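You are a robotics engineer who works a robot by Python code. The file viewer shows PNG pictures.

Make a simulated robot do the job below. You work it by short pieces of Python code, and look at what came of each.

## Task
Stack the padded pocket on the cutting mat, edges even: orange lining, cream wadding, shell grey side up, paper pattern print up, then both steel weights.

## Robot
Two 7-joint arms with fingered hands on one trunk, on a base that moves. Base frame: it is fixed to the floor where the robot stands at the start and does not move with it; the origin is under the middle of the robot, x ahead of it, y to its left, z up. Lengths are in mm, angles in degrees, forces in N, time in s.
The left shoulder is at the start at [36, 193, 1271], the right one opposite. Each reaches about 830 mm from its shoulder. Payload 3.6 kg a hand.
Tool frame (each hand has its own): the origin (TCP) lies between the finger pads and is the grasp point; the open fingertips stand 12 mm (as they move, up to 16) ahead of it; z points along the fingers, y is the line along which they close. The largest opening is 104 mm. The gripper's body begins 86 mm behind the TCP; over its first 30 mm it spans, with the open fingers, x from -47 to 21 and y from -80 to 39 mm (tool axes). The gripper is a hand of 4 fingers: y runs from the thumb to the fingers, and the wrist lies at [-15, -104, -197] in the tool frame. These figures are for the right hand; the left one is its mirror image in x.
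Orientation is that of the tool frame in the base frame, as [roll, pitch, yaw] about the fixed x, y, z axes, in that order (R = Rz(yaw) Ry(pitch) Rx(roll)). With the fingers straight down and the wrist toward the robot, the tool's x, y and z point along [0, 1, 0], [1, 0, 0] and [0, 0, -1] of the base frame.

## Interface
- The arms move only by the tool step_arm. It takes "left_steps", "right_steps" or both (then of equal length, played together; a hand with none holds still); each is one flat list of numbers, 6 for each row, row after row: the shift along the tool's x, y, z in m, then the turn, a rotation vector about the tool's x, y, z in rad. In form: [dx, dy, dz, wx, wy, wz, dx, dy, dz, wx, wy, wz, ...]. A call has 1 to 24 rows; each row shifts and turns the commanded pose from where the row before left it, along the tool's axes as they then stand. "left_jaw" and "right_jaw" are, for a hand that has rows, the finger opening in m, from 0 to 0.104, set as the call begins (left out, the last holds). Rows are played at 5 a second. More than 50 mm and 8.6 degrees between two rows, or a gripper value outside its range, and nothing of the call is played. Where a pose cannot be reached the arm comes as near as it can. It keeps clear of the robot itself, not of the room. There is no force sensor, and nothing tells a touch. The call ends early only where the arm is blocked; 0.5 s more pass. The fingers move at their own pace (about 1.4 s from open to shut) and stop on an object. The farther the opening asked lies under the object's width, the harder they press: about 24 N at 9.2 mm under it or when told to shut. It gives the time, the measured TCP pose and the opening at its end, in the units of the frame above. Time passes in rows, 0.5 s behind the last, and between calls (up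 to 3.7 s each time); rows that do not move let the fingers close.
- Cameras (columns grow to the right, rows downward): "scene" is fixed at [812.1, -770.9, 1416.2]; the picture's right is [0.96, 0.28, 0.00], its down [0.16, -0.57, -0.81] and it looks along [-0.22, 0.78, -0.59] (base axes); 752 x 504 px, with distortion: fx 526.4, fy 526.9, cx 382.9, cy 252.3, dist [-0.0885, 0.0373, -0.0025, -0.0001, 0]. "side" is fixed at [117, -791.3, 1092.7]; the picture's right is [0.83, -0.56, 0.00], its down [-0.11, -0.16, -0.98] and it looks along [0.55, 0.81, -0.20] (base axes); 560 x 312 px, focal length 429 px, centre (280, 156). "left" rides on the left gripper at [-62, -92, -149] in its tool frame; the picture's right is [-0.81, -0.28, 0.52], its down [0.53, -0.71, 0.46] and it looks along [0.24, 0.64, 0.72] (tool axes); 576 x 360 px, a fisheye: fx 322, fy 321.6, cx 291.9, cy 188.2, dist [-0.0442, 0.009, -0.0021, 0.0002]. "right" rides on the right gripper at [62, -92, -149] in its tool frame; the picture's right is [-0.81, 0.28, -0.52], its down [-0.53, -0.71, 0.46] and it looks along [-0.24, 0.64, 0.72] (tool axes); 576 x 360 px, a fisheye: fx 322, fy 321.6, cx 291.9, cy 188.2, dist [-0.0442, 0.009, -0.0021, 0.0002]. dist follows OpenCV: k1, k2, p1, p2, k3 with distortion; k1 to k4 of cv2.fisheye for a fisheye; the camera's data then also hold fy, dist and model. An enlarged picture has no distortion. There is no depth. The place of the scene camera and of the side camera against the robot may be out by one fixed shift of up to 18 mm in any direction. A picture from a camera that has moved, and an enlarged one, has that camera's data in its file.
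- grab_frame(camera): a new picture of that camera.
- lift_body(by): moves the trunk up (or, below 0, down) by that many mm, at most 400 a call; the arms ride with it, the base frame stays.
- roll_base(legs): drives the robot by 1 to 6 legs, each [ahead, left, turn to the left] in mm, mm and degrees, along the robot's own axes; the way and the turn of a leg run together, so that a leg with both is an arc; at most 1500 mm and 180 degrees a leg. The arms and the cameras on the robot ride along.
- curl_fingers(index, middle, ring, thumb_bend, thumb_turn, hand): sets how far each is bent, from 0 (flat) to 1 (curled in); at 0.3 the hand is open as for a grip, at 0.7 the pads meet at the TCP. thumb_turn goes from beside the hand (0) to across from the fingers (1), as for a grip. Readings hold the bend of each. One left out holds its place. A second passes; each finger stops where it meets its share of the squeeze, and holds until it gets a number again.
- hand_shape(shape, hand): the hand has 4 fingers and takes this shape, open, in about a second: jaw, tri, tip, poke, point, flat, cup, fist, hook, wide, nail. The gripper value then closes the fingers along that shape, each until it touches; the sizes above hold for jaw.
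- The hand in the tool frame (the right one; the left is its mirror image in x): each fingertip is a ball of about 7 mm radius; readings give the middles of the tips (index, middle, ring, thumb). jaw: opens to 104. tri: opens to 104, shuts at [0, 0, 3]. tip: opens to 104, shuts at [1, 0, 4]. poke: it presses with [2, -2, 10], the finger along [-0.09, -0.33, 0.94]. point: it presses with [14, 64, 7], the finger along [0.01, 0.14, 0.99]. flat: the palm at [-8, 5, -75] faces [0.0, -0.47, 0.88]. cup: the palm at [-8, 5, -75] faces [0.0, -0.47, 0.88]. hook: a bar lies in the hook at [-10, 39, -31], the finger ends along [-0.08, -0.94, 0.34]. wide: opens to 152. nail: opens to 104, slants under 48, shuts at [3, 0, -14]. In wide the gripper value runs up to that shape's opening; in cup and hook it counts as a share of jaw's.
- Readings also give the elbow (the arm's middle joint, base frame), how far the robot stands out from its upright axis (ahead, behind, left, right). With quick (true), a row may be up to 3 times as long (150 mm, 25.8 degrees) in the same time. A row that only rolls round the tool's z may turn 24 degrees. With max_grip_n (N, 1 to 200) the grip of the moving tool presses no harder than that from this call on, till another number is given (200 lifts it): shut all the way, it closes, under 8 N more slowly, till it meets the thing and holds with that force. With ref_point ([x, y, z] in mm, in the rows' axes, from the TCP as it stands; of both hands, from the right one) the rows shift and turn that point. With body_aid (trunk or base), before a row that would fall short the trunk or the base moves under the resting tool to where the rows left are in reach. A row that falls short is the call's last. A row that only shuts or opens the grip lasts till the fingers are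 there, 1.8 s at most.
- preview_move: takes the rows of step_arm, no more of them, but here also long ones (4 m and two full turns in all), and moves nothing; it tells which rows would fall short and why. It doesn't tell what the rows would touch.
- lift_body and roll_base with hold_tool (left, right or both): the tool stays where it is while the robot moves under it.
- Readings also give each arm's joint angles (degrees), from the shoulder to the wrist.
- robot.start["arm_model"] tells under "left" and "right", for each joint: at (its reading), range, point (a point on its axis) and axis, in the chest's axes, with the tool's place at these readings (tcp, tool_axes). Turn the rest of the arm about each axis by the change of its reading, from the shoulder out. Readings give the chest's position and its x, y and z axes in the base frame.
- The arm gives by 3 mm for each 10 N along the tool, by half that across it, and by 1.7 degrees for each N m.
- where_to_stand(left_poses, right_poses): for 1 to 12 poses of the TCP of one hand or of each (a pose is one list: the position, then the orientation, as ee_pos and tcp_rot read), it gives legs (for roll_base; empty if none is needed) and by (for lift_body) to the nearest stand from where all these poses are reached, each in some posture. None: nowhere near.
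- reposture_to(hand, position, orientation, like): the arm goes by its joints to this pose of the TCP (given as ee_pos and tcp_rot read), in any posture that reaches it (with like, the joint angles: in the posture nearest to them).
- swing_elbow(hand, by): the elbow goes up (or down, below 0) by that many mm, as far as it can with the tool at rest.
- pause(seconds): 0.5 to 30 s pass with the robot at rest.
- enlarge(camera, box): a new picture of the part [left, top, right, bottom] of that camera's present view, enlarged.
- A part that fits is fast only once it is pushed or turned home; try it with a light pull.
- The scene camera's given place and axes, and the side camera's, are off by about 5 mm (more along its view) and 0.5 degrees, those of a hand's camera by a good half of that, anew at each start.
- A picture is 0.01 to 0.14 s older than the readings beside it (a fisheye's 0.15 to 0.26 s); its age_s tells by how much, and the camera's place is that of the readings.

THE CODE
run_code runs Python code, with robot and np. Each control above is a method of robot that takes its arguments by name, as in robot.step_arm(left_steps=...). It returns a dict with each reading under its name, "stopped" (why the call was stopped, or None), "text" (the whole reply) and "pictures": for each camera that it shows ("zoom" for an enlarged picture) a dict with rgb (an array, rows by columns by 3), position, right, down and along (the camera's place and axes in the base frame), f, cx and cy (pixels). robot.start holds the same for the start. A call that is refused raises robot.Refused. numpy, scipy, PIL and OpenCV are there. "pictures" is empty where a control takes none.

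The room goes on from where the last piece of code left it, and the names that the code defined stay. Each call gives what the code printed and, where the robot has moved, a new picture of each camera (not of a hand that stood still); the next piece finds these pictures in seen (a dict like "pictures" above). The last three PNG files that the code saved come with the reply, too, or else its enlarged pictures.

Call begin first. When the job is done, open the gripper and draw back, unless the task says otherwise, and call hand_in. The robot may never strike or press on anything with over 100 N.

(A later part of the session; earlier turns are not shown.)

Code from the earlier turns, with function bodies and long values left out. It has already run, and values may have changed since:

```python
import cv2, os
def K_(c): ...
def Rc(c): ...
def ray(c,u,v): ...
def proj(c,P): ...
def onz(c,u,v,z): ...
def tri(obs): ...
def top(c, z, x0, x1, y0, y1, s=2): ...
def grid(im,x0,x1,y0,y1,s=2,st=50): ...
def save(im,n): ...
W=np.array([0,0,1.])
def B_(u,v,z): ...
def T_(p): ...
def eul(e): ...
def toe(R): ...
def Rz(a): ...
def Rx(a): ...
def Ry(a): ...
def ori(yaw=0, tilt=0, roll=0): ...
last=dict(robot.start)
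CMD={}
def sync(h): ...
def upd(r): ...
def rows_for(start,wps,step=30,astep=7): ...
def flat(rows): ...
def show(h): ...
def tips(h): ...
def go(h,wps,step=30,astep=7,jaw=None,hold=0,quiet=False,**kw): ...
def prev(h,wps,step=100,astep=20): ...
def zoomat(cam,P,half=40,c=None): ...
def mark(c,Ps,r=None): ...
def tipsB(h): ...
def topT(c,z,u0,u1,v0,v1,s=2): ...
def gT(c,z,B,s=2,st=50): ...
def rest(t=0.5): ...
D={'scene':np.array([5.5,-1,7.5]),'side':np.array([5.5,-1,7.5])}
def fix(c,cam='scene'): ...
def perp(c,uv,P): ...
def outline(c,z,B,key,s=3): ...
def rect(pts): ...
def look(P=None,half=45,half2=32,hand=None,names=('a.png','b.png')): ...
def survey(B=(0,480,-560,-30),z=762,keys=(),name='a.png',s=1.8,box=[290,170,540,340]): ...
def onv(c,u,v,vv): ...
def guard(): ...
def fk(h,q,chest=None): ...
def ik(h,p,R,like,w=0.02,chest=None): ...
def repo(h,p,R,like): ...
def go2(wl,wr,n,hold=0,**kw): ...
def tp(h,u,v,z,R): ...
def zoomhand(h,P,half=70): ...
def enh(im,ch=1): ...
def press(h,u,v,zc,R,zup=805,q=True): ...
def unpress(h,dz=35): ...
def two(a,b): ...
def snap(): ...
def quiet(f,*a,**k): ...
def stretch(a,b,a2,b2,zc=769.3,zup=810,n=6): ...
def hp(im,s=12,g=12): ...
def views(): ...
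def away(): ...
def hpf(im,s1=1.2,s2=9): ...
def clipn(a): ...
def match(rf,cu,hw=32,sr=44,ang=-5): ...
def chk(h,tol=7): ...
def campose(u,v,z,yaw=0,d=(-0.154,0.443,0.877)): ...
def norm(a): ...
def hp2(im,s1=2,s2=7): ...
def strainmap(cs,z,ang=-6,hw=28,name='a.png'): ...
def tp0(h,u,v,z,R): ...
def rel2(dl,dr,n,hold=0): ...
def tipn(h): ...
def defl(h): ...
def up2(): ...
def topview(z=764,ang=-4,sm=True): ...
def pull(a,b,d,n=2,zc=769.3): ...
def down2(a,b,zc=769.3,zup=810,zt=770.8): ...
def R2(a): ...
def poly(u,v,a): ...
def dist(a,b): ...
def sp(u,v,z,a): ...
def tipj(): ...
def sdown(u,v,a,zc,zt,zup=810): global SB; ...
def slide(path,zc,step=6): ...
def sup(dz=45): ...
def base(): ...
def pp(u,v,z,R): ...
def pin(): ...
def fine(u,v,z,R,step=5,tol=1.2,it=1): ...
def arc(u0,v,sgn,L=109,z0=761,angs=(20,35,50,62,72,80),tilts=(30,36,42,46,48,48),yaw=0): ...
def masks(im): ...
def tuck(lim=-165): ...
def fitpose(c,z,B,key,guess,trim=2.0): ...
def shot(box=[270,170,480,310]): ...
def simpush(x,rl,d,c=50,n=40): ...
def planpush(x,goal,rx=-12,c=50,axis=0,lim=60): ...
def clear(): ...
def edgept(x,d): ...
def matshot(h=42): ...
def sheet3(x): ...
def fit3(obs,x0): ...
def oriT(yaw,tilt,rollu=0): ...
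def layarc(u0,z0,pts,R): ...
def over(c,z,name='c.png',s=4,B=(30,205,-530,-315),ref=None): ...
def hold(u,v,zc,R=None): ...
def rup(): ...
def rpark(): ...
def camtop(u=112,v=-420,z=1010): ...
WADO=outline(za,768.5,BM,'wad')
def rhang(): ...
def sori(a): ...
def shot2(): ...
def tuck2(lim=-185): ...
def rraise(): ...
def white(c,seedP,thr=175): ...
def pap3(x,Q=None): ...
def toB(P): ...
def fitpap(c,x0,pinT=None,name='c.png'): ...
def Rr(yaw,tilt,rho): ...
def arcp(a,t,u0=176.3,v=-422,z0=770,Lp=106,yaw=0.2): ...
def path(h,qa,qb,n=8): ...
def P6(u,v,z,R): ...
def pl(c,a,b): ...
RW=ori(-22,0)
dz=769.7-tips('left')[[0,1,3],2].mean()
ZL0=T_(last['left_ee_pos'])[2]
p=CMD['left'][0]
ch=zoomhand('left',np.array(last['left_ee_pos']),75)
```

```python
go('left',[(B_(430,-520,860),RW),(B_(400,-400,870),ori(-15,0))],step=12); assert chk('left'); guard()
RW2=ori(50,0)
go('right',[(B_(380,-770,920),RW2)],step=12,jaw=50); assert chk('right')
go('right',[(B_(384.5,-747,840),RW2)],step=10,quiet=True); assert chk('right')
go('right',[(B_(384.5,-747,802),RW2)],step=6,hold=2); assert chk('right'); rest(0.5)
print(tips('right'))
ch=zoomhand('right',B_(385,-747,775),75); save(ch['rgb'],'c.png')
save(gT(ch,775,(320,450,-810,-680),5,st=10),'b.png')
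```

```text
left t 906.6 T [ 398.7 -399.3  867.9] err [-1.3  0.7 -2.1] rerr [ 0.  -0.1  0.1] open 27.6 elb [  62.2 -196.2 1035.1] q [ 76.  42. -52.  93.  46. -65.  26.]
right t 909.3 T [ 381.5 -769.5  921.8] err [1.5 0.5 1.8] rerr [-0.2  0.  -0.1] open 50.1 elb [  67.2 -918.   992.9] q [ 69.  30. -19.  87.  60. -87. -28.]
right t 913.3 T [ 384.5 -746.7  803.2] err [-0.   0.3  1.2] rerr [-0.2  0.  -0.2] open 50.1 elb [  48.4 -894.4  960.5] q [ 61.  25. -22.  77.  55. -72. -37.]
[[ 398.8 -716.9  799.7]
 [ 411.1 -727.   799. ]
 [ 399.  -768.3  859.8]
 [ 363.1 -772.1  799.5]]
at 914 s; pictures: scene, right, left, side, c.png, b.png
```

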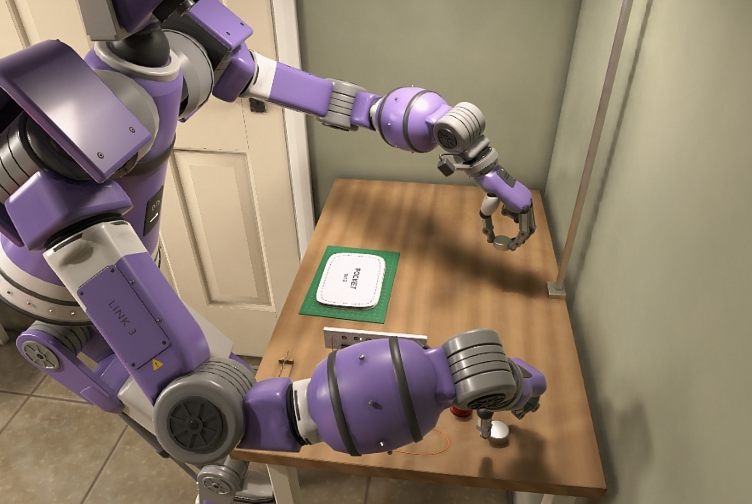

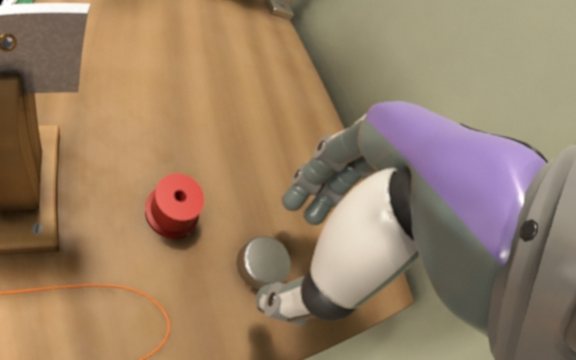

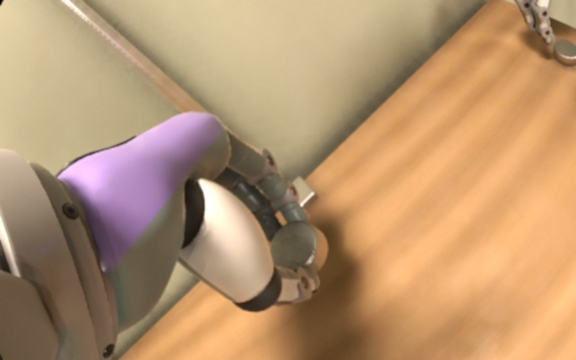

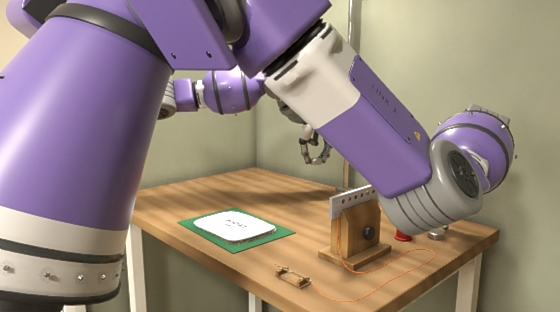

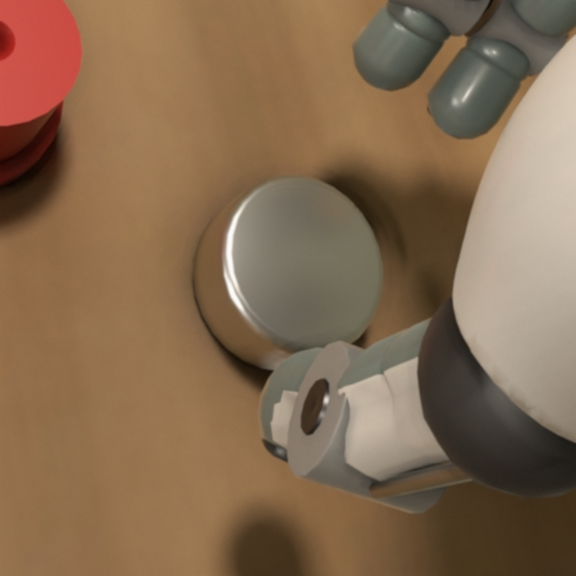

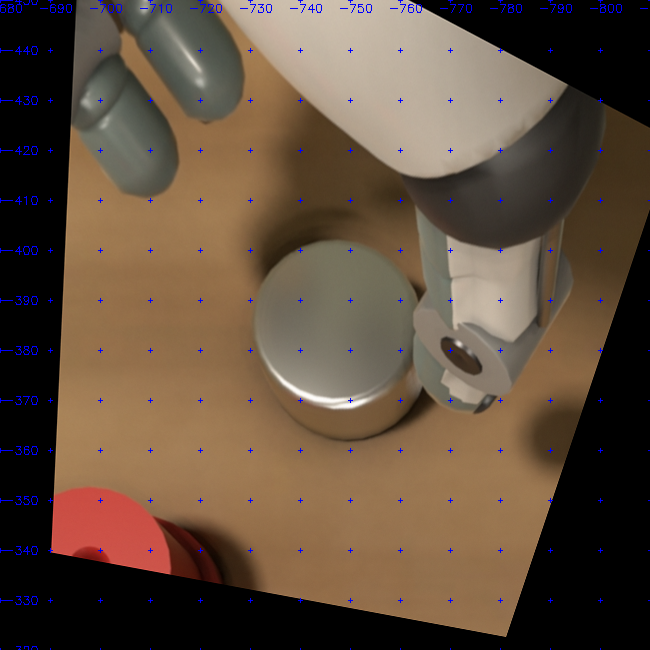

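```python
go('right',[(B_(385,-747,782),RW2)],step=4,hold=1,quiet=True); assert chk('right')
dz=770-tips('right')[[0,1,3],2].mean()
go('right',[(CMD['right'][0]+W*dz,RW2)],step=2,hold=1,quiet=True); assert chk('right'); print(tips('right'))
go('right',[],jaw=20,hold=8,max_grip_n=15); print(tips('right'))
TR0=tips('right').copy(); ZR0=T_(last['right_ee_pos'])[2]
p=CMD['right'][0]
go('right',[(p+W*10,RW2)],step=3,quiet=True); go('right',[(p+W*50,RW2)],step=8,hold=2); assert chk('right'); rest(0.5)
ch=zoomhand('right',np.array(last['right_ee_pos']),75); save(ch['rgb'],'c.png')
save(fix(zoomat('side',np.array(last['right_ee_pos'])-D['side'],25),'side')['rgb'],'a.png')
```

```text
[[ 400.3 -718.6  771. ]
 [ 412.6 -728.7  770.3]
 [ 400.6 -770.1  831.1]
 [ 364.7 -773.9  770.8]]
right t 919.2 T [ 386.  -748.2  774.4] err [ 1.  -1.2  2.4] rerr [-0.1  0.  -0.2] open 26.3 elb [  47.9 -888.7  952.6] q [ 60.  24. -23.  73.  55. -68. -40.]
[[ 391.9 -727.2  771. ]
 [ 405.6 -738.6  771.7]
 [ 402.2 -767.9  839.4]
 [ 373.1 -763.6  771.3]]
right t 921.9 T [ 384.6 -747.1  823.7] err [-0.4 -0.1  1.7] rerr [-0.1  0.  -0.2] open 25.7 elb [  54.7 -900.1  964. ] q [ 62.  26. -22.  80.  55. -75. -35.]
at 922 s; pictures: scene, right, side, c.png, a.png
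```

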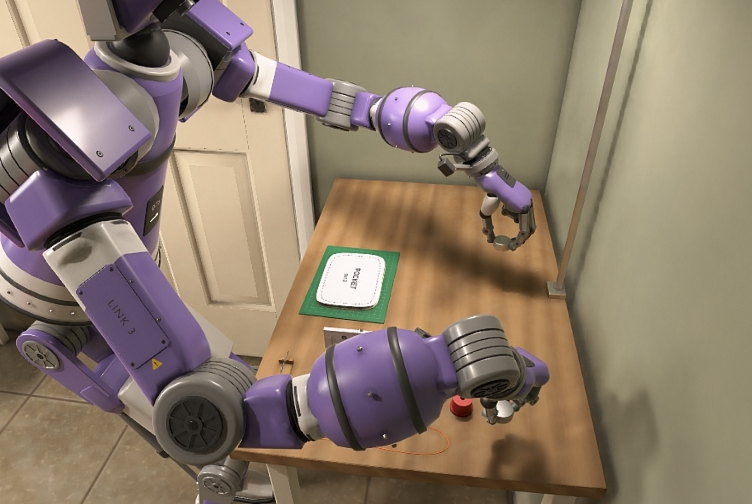

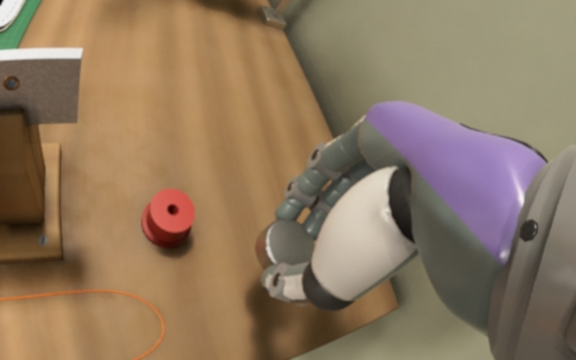

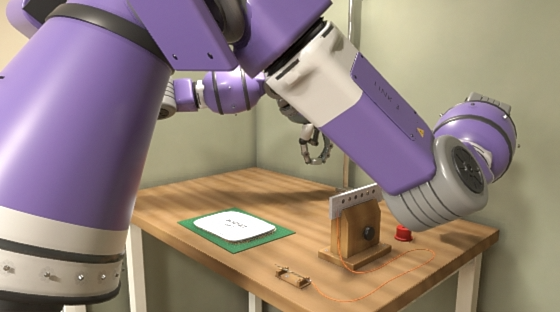

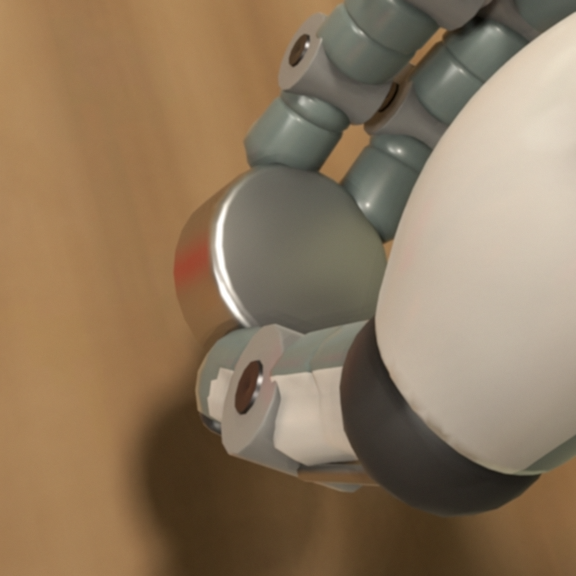

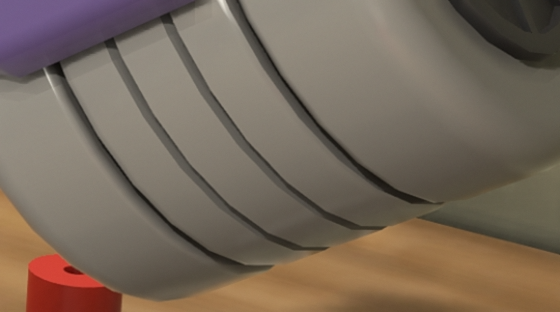

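```python
go('right',[(p+W*10,RW2)],step=8,quiet=True); go('right',[(p+W*0,RW2)],step=2,hold=1); print(tips('right'))
go('right',[],jaw=42,hold=6,quiet=True); print(tips('right'))
dz=769.0-tips('right')[[0,1,3],2].mean()
go('right',[(CMD['right'][0]+W*dz,RW2)],step=1,hold=2,quiet=True); print(tips('right'))
go('right',[],jaw=20,hold=8,max_grip_n=15); print(tips('right'))
TR0=tips('right').copy(); ZR0=T_(last['right_ee_pos'])[2]
p=CMD['right'][0]
go('right',[(p+W*10,RW2)],step=3,quiet=True); go('right',[(p+W*40,RW2)],step=8,hold=2); assert chk('right'); rest(0.5)
ch=zoomhand('right',np.array(last['right_ee_pos']),75); save(ch['rgb'],'c.png')
rest(2.0); show('right'); show('left')
ch=zoomhand('right',np.array(last['right_ee_pos']),75); save(ch['rgb'],'b.png')
```

```text
right t 925.6 T [ 385.7 -746.9  773.2] err [0.7 0.1 1.2] rerr [-0.2  0.  -0.1] open 25.7 elb [  43.1 -889.3  955. ] q [ 60.  24. -23.  73.  55. -68. -40.]
[[ 391.5 -725.8  769.9]
 [ 405.1 -737.2  769.3]
 [ 402.2 -765.9  839.4]
 [ 372.3 -763.   769.3]]
[[ 397.  -720.1  769.2]
 [ 409.4 -730.7  768.7]
 [ 401.3 -768.   828.8]
 [ 366.8 -768.6  769.5]]
[[ 397.  -720.1  769.3]
 [ 409.4 -730.7  768.8]
 [ 401.3 -768.   828.9]
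 [ 366.8 -768.6  769.6]]
right t 930.8 T [ 385.8 -746.8  773.3] err [0.8 0.2 1.4] rerr [-0.2  0.  -0.1] open 25.7 elb [  43.1 -889.3  955. ] q [ 60.  24. -23.  73.  55. -68. -40.]
[[ 391.2 -726.1  769.2]
 [ 405.9 -736.9  769.6]
 [ 401.9 -766.3  839.1]
 [ 372.6 -763.9  769.8]]
right t 933.2 T [ 385.7 -747.6  814. ] err [ 0.7 -0.6  2.1] rerr [-0.2  0.1 -0.1] open 25.7 elb [  48.3 -897.7  962.7] q [ 62.  25. -22.  79.  55. -73. -36.]
right t 935.7 T [ 385.7 -747.6  813.8] err [ 0.7 -0.6  1.9] rerr [-0.2  0.1 -0.1] open 25.7 elb [  48.3 -897.7  962.7] q [ 62.  25. -22.  79.  55. -73. -36.]
left t 935.7 T [ 399.  -399.5  867.8] err [-1.   0.5 -2.2] rerr [0.  0.  0.1] open 26.2 elb [  64.1 -196.7 1035.9] q [ 76.  42. -52.  93.  46. -65.  26.]
at 936 s; pictures: scene, right, side, c.png, b.png
```

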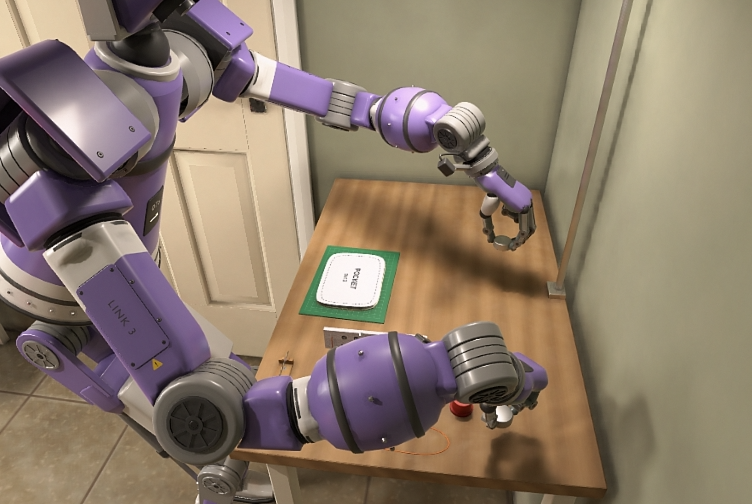

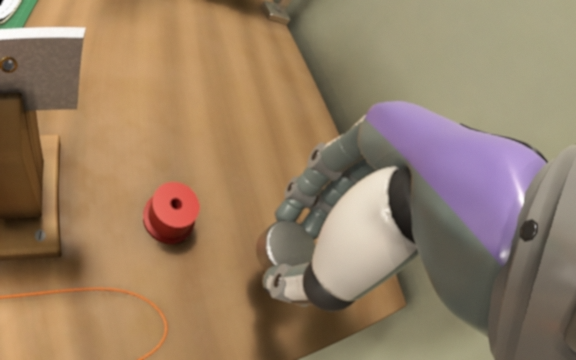

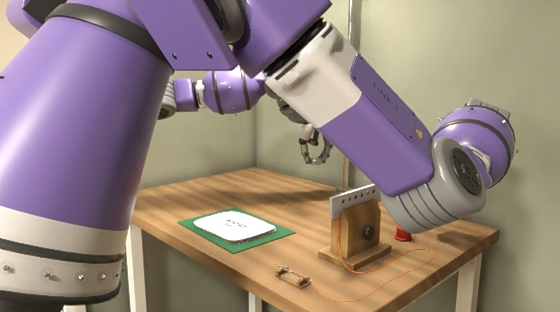

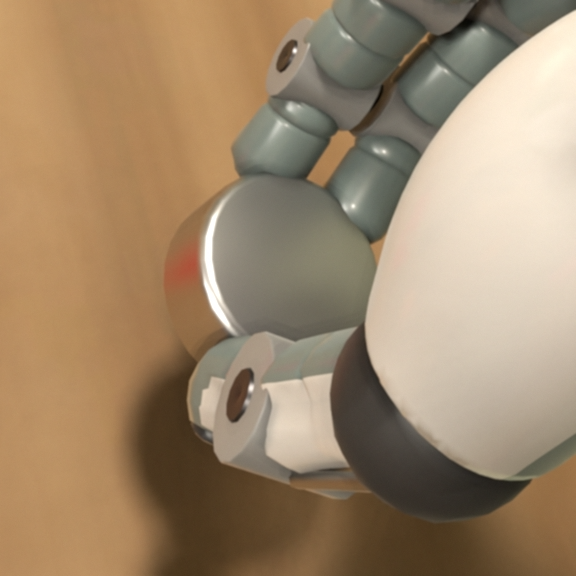

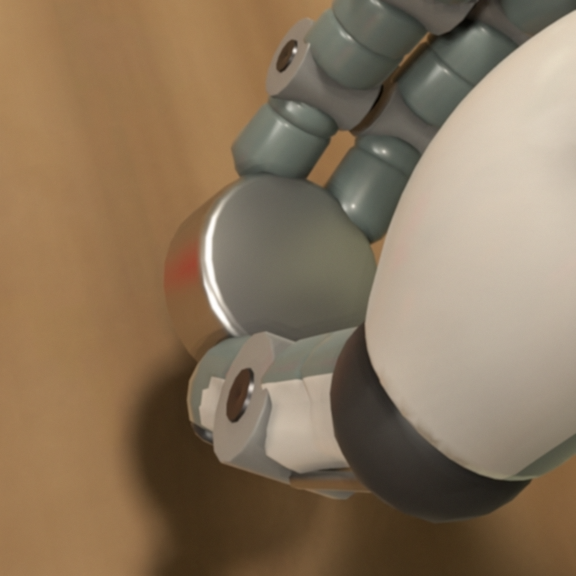

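```python
go('right',[(B_(385,-765,945),RW2)],step=12); assert chk('right')
upd(robot.swing_elbow(hand='left',by=-70)); sync('left'); show('left')
upd(robot.roll_base(legs=[[-200,0,0]])); print(last['stopped']); sync('left'); sync('right'); base(); show('left'); show('right'); guard()
```

```text
right t 938.5 T [ 385.1 -765.2  946.1] err [ 0.1 -0.2  1.1] rerr [-0.2  0.1 -0.1] open 25.1 elb [  80.3 -917.3 1010.6] q [ 73.  29. -19.  87.  59. -90. -27.]
left t 939.8 T [ 399.  -399.2  867.8] err [0. 0. 0.] rerr [0. 0. 0.] open 27.2 elb [  48.4 -251.4  972.5] q [ 63.  28. -26.  93.  34. -77.  11.]
None
base [-400.7 -581.7    0. ] 9.0 [-414.0, 122.0] [-355.  -579.9 1190.2]
left t 941.7 T [ 198.7 -397.9  869.7] err [0. 0. 0.] rerr [0. 0. 0.] open 27.2 elb [-151.6 -249.   968.7] q [ 63.  28. -26.  93.  34. -77.  11.]
right t 941.7 T [ 185.3 -764.1  947.6] err [0. 0. 0.] rerr [0. 0. 0.] open 25.1 elb [-118.4 -912.7 1008.4] q [ 73.  29. -19.  87.  59. -90. -27.]
at 942 s; pictures: scene, right, left, side
```

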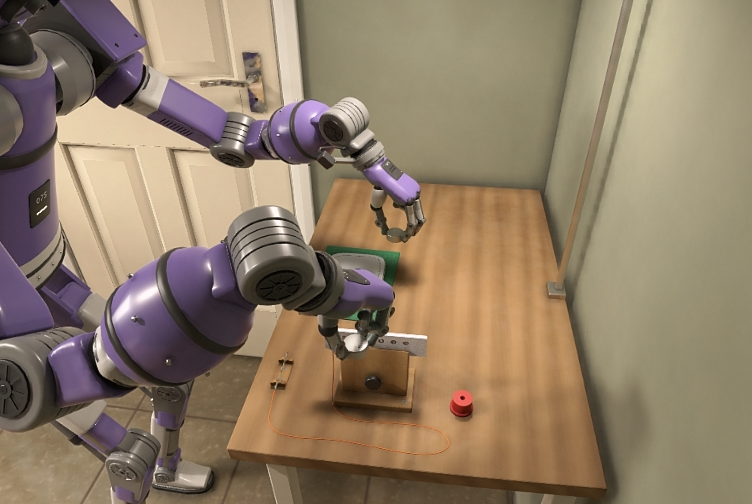

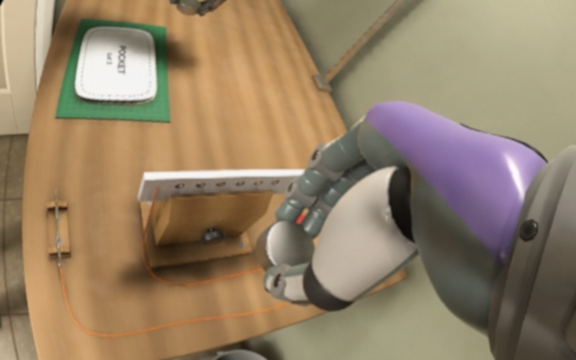

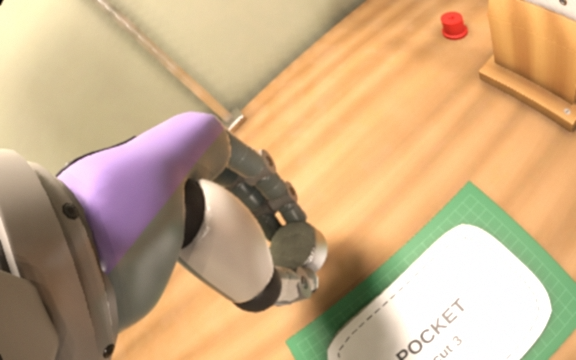

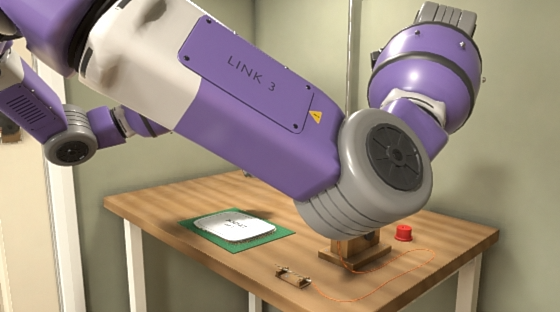

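```python
RL=ori(-8,0)
go('left',[(B_(150,-380,845),RL)],step=10,astep=3,quiet=True); assert chk('left'); guard(); tuck2(-210); sync('left')
go('left',[(B_(117,-374,812),RL)],step=8,quiet=True); assert chk('left'); guard()
go('left',[(B_(117,-374,791),RL)],step=4,hold=2); assert chk('left'); guard(); rest(0.5)
print(tips('left'),ZL0)
zb=fix(zoomat('side',B_(116,-400,785)-D['side'],28),'side'); save(cv2.resize(zb['rgb'],None,fx=1.5,fy=1.5),'b.png')
ch=zoomhand('left',np.array(last['left_ee_pos']),110); save(ch['rgb'],'c.png')
```

```text
left t 947.1 T [ 116.6 -372.9  789.5] err [-0.4  1.1 -1.5] rerr [ 0.1  0.5 -0.3] open 27.4 elb [-239.5 -218.7  935.5] q [ 42.  34. -23. 107.  25. -71.  22.]
[[ 135.5 -384.4  784.6]
 [ 136.4 -366.   786.5]
 [ 115.9 -348.8  854.6]
 [  95.5 -370.9  787.8]] 772.5
at 948 s; pictures: scene, left, side, b.png, c.png
```

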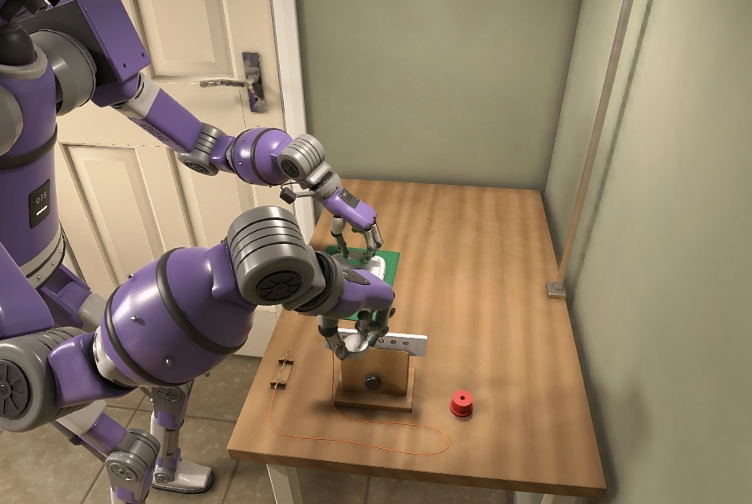

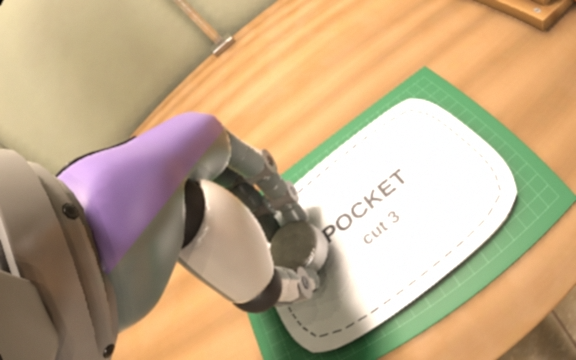

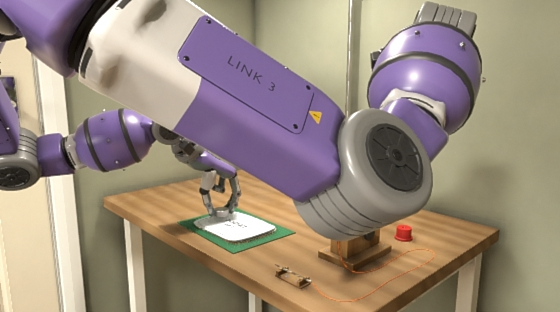

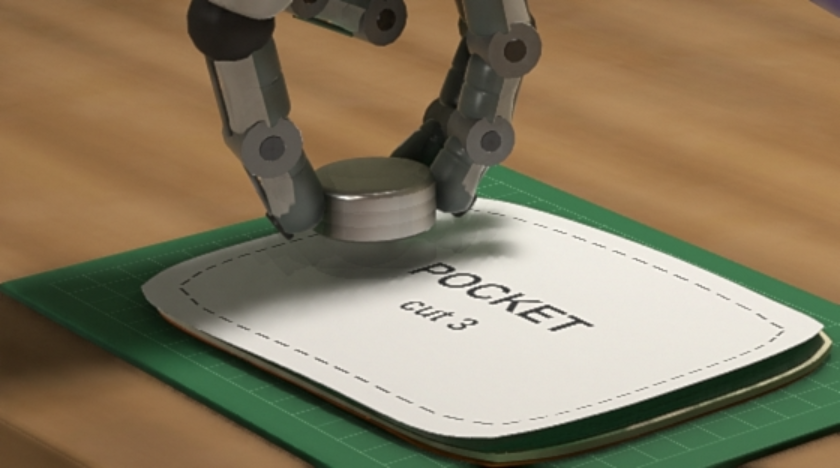

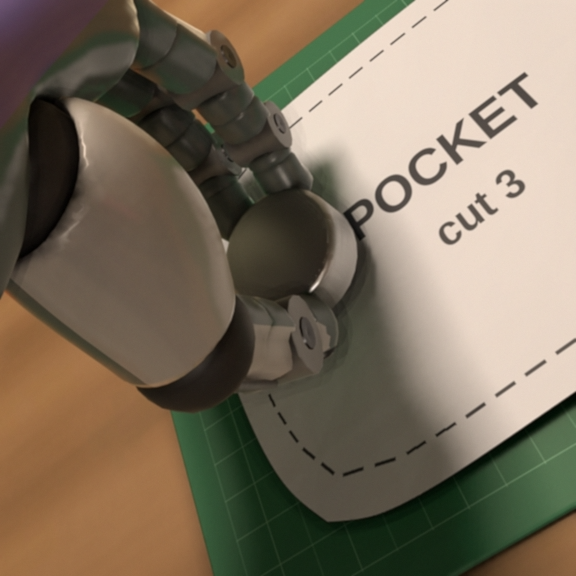

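```python
p=CMD['left'][0]
go('left',[(p-W*7.8,RL)],step=1.3,hold=2); rest(0.5); print(tips('left'))
zb=fix(zoomat('side',B_(116,-385,778)-D['side'],26),'side'); save(cv2.resize(zb['rgb'],None,fx=1.5,fy=1.5),'b.png')
ch=zoomhand('left',np.array(last['left_ee_pos']),110); save(ch['rgb'],'c.png')
```

```text
left t 949.3 T [ 117.5 -373.2  782.7] err [ 0.5  0.8 -0.5] rerr [ 0.   0.5 -0.3] open 25.9 elb [-242.2 -222.   928.5] q [ 42.  34. -24. 106.  24. -70.  22.]
[[ 136.5 -384.5  777.6]
 [ 137.3 -366.5  779. ]
 [ 116.9 -348.9  847.6]
 [  96.9 -370.4  780. ]]
at 950 s; pictures: scene, left, side, b.png, c.png
```

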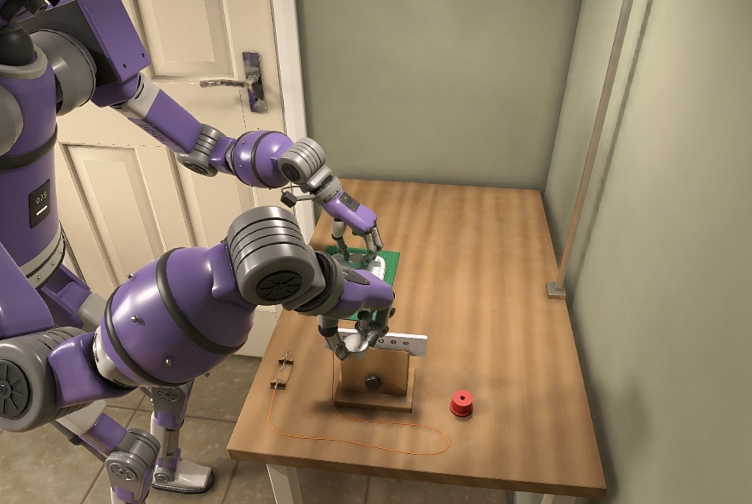

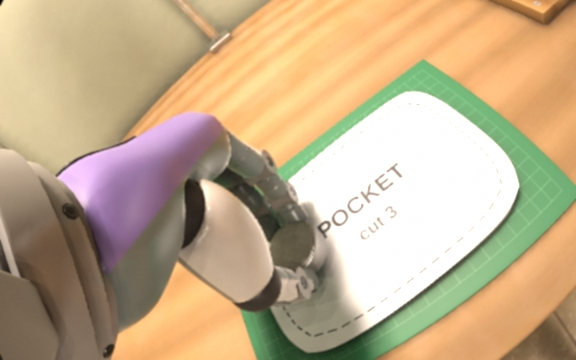

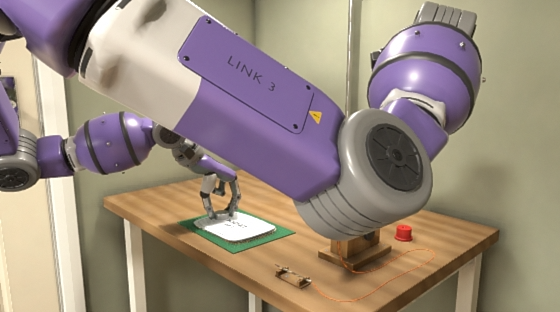

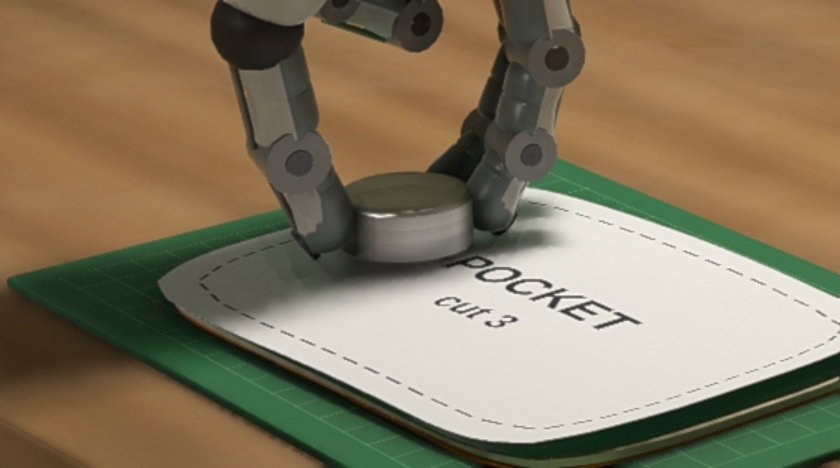

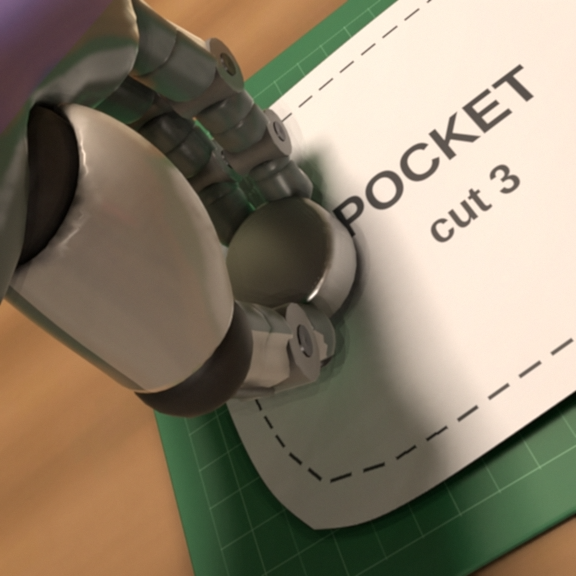

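```python
p=CMD['left'][0]
go('left',[(p-W*1.2,RL)],step=1.3,hold=2); p=CMD['left'][0]
go('left',[],jaw=44,hold=6); print(tips('left'))
go('left',[(p+W*25,RL)],step=3,quiet=True); assert chk('left')
go('left',[(p+W*70,RL)],step=10,hold=1); assert chk('left'); guard(); rest(0.5)
zb=fix(zoomat('side',B_(116,-415,778)-D['side'],30),'side'); save(cv2.resize(zb['rgb'],None,fx=1.5,fy=1.5),'b.png')
ch=zoomhand('left',B_(116,-410,770),130); save(ch['rgb'],'c.png')
```

```text
left t 950.5 T [ 116.2 -373.9  780.4] err [-0.8  0.1 -1.6] rerr [ 0.   0.5 -0.3] open 25.9 elb [-242.6 -224.3  932.2] q [ 42.  34. -24. 106.  24. -70.  22.]
left t 952.9 T [ 116.1 -373.9  780.7] err [-0.9  0.1 -1.3] rerr [ 0.   0.5 -0.3] open 43.6 elb [-242.6 -224.3  932.2] q [ 42.  34. -24. 106.  24. -70.  22.]
[[ 144.4 -386.5  776.6]
 [ 146.  -368.8  776.1]
 [ 111.8 -348.4  836.1]
 [  86.5 -369.2  777.1]]
left t 956.6 T [ 116.9 -374.4  851.8] err [-0.1 -0.4 -0.2] rerr [ 0.   0.5 -0.3] open 43.6 elb [-220.5 -213.6  946.8] q [ 47.  36. -21. 114.  28. -81.  24.]
at 957 s; pictures: scene, left, side, b.png, c.png
```

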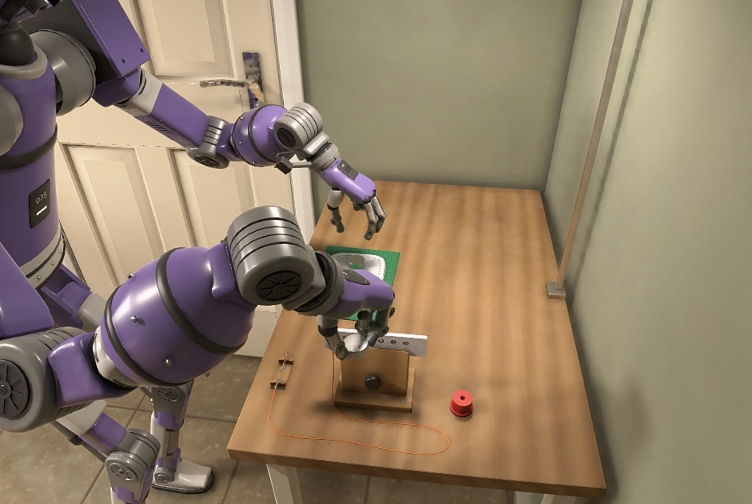

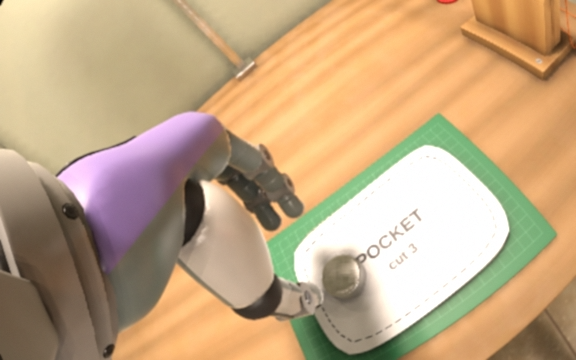

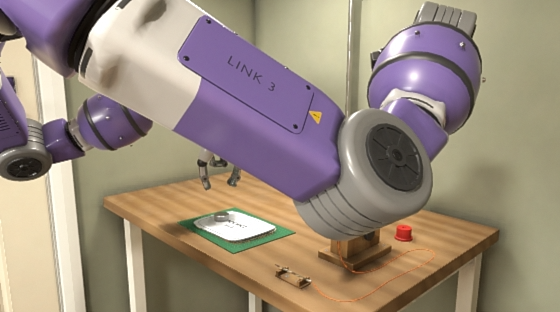

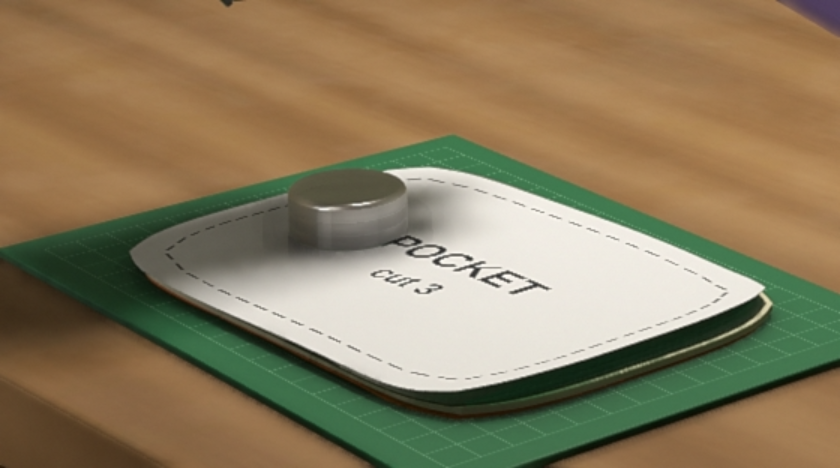

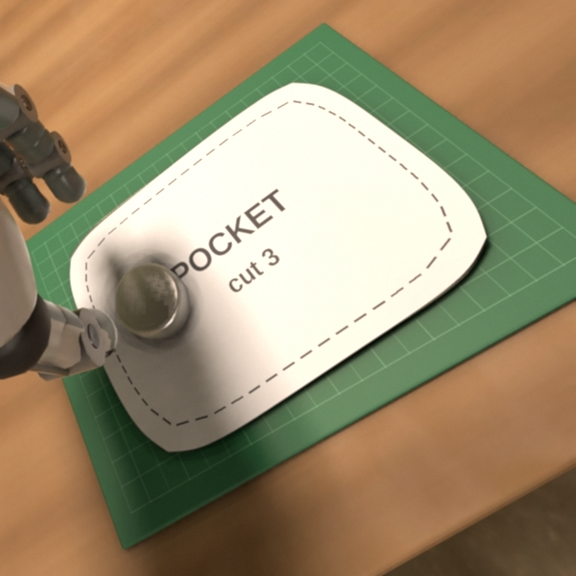

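```python
upd(robot.swing_elbow(hand='left',by=-45)); sync('left'); show('left')
go('left',[(B_(160,-240,860),ori(5,5))],step=12,astep=4); assert chk('left'); guard()
go('right',[(B_(150,-660,948),RW2),(B_(120,-540,945),RW2)],step=12); assert chk('right')
go('right',[(B_(117,-474,860),RW2)],step=10,quiet=True); assert chk('right')
go('right',[(B_(116.5,-473,815),RW2)],step=8,quiet=True); assert chk('right')
go('right',[(B_(116.5,-473,793),RW2)],step=4,hold=2); assert chk('right'); rest(0.5)
print(tips('right'),ZR0)
ch=zoomhand('left',B_(116,-460,778),60); save(ch['rgb'],'b.png')
ch=zoomhand('right',np.array(last['right_ee_pos']),120); save(ch['rgb'],'c.png')
```

```text
left t 958.3 T [ 117.  -374.2  851.8] err [0. 0. 0.] rerr [0. 0. 0.] open 43.6 elb [-227.  -286.7  904.8] q [ 43.  19.  -7. 113.  20. -88.   7.]
left t 961.1 T [ 159.2 -239.9  859.8] err [-0.8  0.1 -0.2] rerr [ 0.2 -0.4 -0.2] open 43.6 elb [-222.5 -244.9  927.9] q [ 45.  26.   6. 101.  23. -79.   5.]
right t 965.7 T [ 120.3 -540.6  943.9] err [ 0.3 -0.6 -1.1] rerr [-0.1 -0.2 -0.2] open 25.6 elb [ -94.7 -819.3  986.1] q [ 74.  12. -40. 101.  43. -89.   4.]
right t 971.7 T [ 115.9 -472.7  791.7] err [-0.6  0.3 -1.3] rerr [-0.2  0.1 -0.3] open 25.6 elb [-126.6 -781.7  950.2] q [ 66.   6. -53.  83.  33. -65.   3.]
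[[ 121.5 -452.   787.8]
 [ 133.6 -463.3  788.9]
 [ 132.3 -492.3  857.7]
 [ 103.1 -489.3  789.3]] 773.3
at 972 s; pictures: scene, right, left, side, b.png, c.png
```

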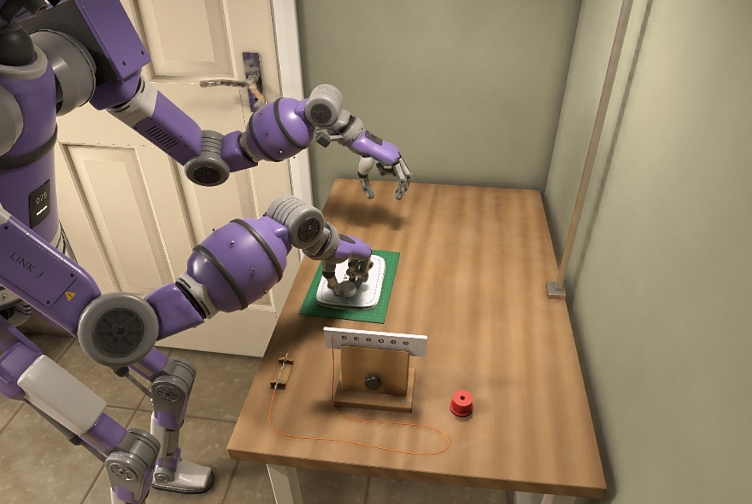

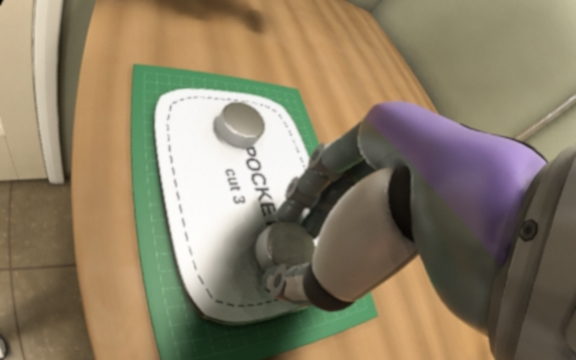

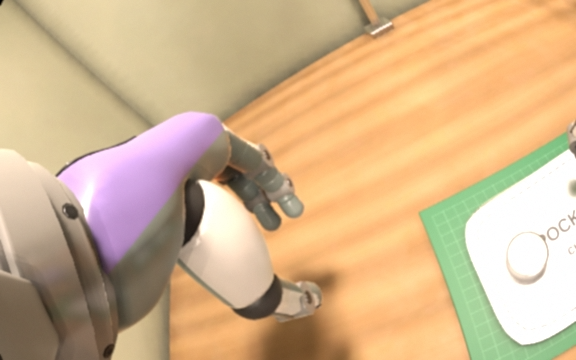

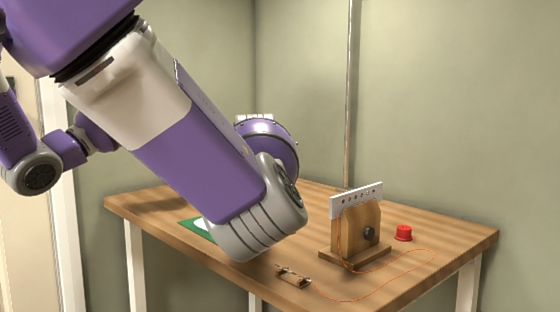

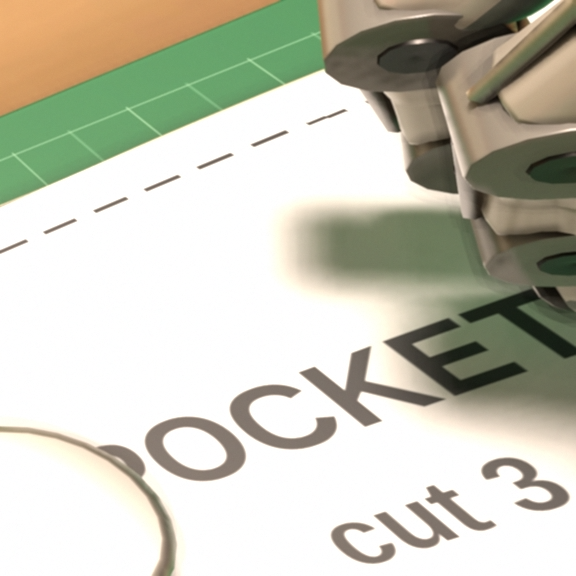

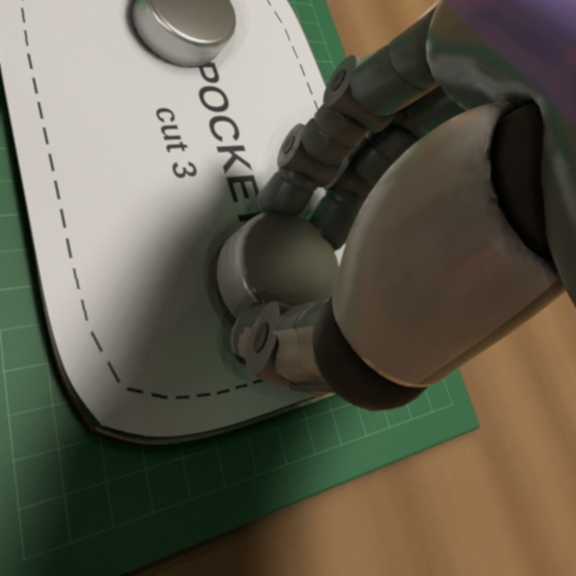

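```python
go('right',[(B_(117,-475,791),RW2)],step=2,quiet=True)
go('right',[(B_(117,-475,782.8),RW2)],step=1.3,hold=2); rest(0.5); print(tips('right'))
c=fix(zoomat('scene',B_(116,-470,780)-D['scene'],30)); save(c['rgb'],'b.png')
ch=zoomhand('right',np.array(last['right_ee_pos']),110); save(ch['rgb'],'c.png')
```

```text
right t 974.8 T [ 115.9 -474.5  781.6] err [-1.1  0.5 -1.2] rerr [-0.2  0.1 -0.3] open 25.6 elb [-129.5 -780.3  947.9] q [ 66.   6. -54.  82.  33. -64.   2.]
[[ 121.4 -453.8  777.5]
 [ 133.5 -465.1  778.6]
 [ 132.2 -494.1  847.4]
 [ 103.  -491.1  779. ]]
at 975 s; pictures: scene, right, side, b.png, c.png
```

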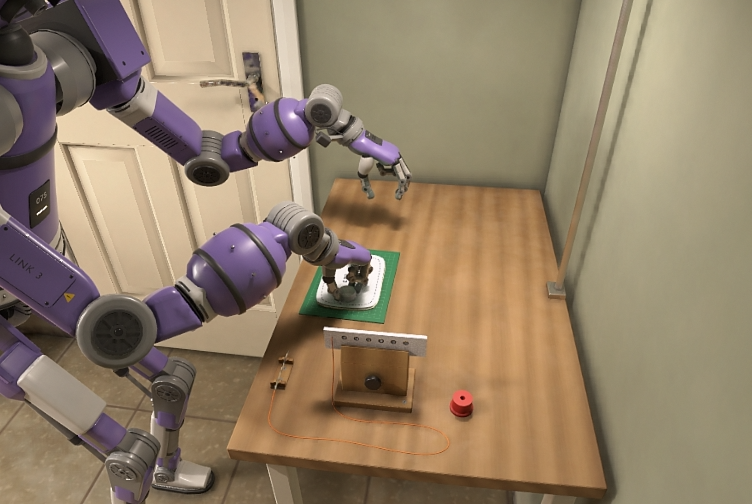

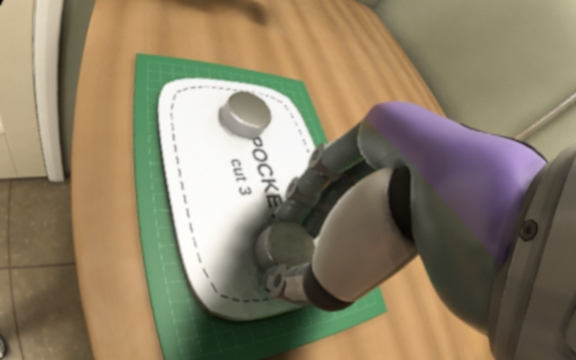

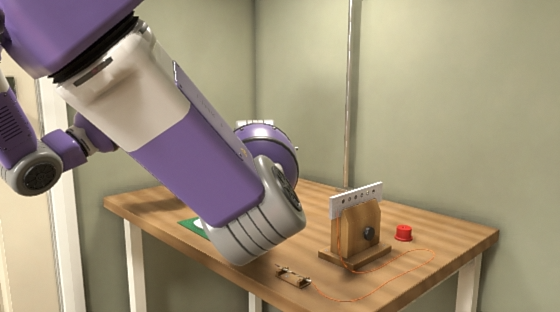

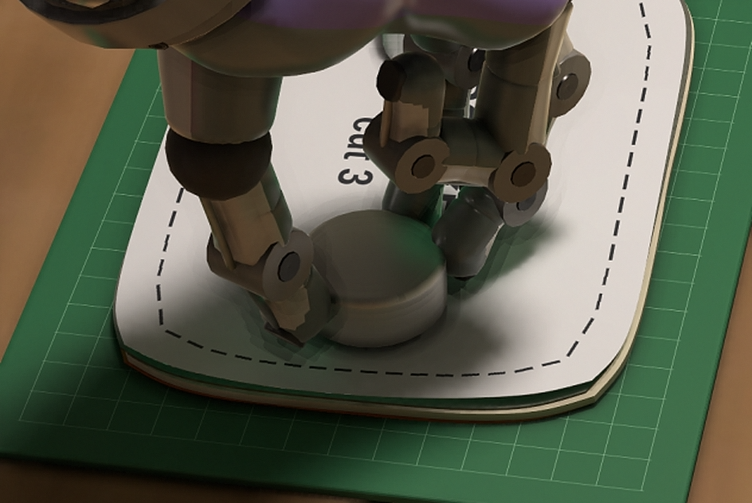

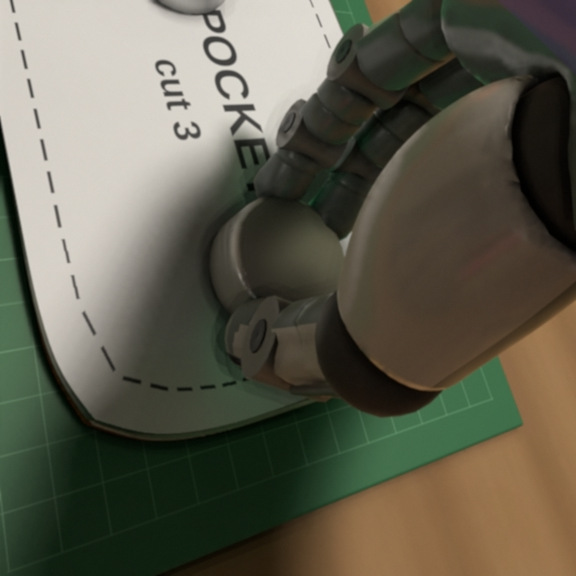

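```python
p=CMD['right'][0]
go('right',[],jaw=40,hold=6); print(tips('right'))
go('right',[(p+W*25,RW2)],step=3,quiet=True); assert chk('right')
go('right',[(p+W*90,RW2)],step=10,hold=1); assert chk('right'); rest(0.5)
ch=zoomhand('right',B_(116,-425,770),125); save(ch['rgb'],'c.png')
go('right',[(B_(20,-600,910),ori(45,15))],step=15,astep=4); assert chk('right'); rest(0.5)
c=fix(zoomat('scene',B_(116,-422,772)-D['scene'],46)); save(c['rgb'],'b.png'); over(c,769.5,'a.png',ref=WADO)
```

```text
right t 977.5 T [ 115.9 -474.5  781.7] err [-1.1  0.5 -1.1] rerr [-0.2  0.1 -0.3] open 39.0 elb [-129.5 -780.3  947.9] q [ 66.   6. -54.  82.  33. -64.   2.]
[[ 125.5 -447.9  777.8]
 [ 139.8 -458.6  778.4]
 [ 131.1 -496.9  836.7]
 [  97.8 -496.2  777.7]]
right t 981.4 T [ 114.3 -473.6  871. ] err [-2.7  1.4 -1.8] rerr [-0.2  0.1 -0.3] open 39.0 elb [-106.9 -783.2  971.3] q [ 72.   6. -50.  91.  36. -77.   6.]
right t 984.5 T [  19.1 -599.9  908.4] err [-0.9  0.1 -1.6] rerr [-0.   0.1  0.1] open 39.0 elb [-219.  -935.3  941.7] q [ 49.  35. -38. 135.  34. -70.  16.]
at 985 s; pictures: scene, right, side, c.png, b.png, a.png
```

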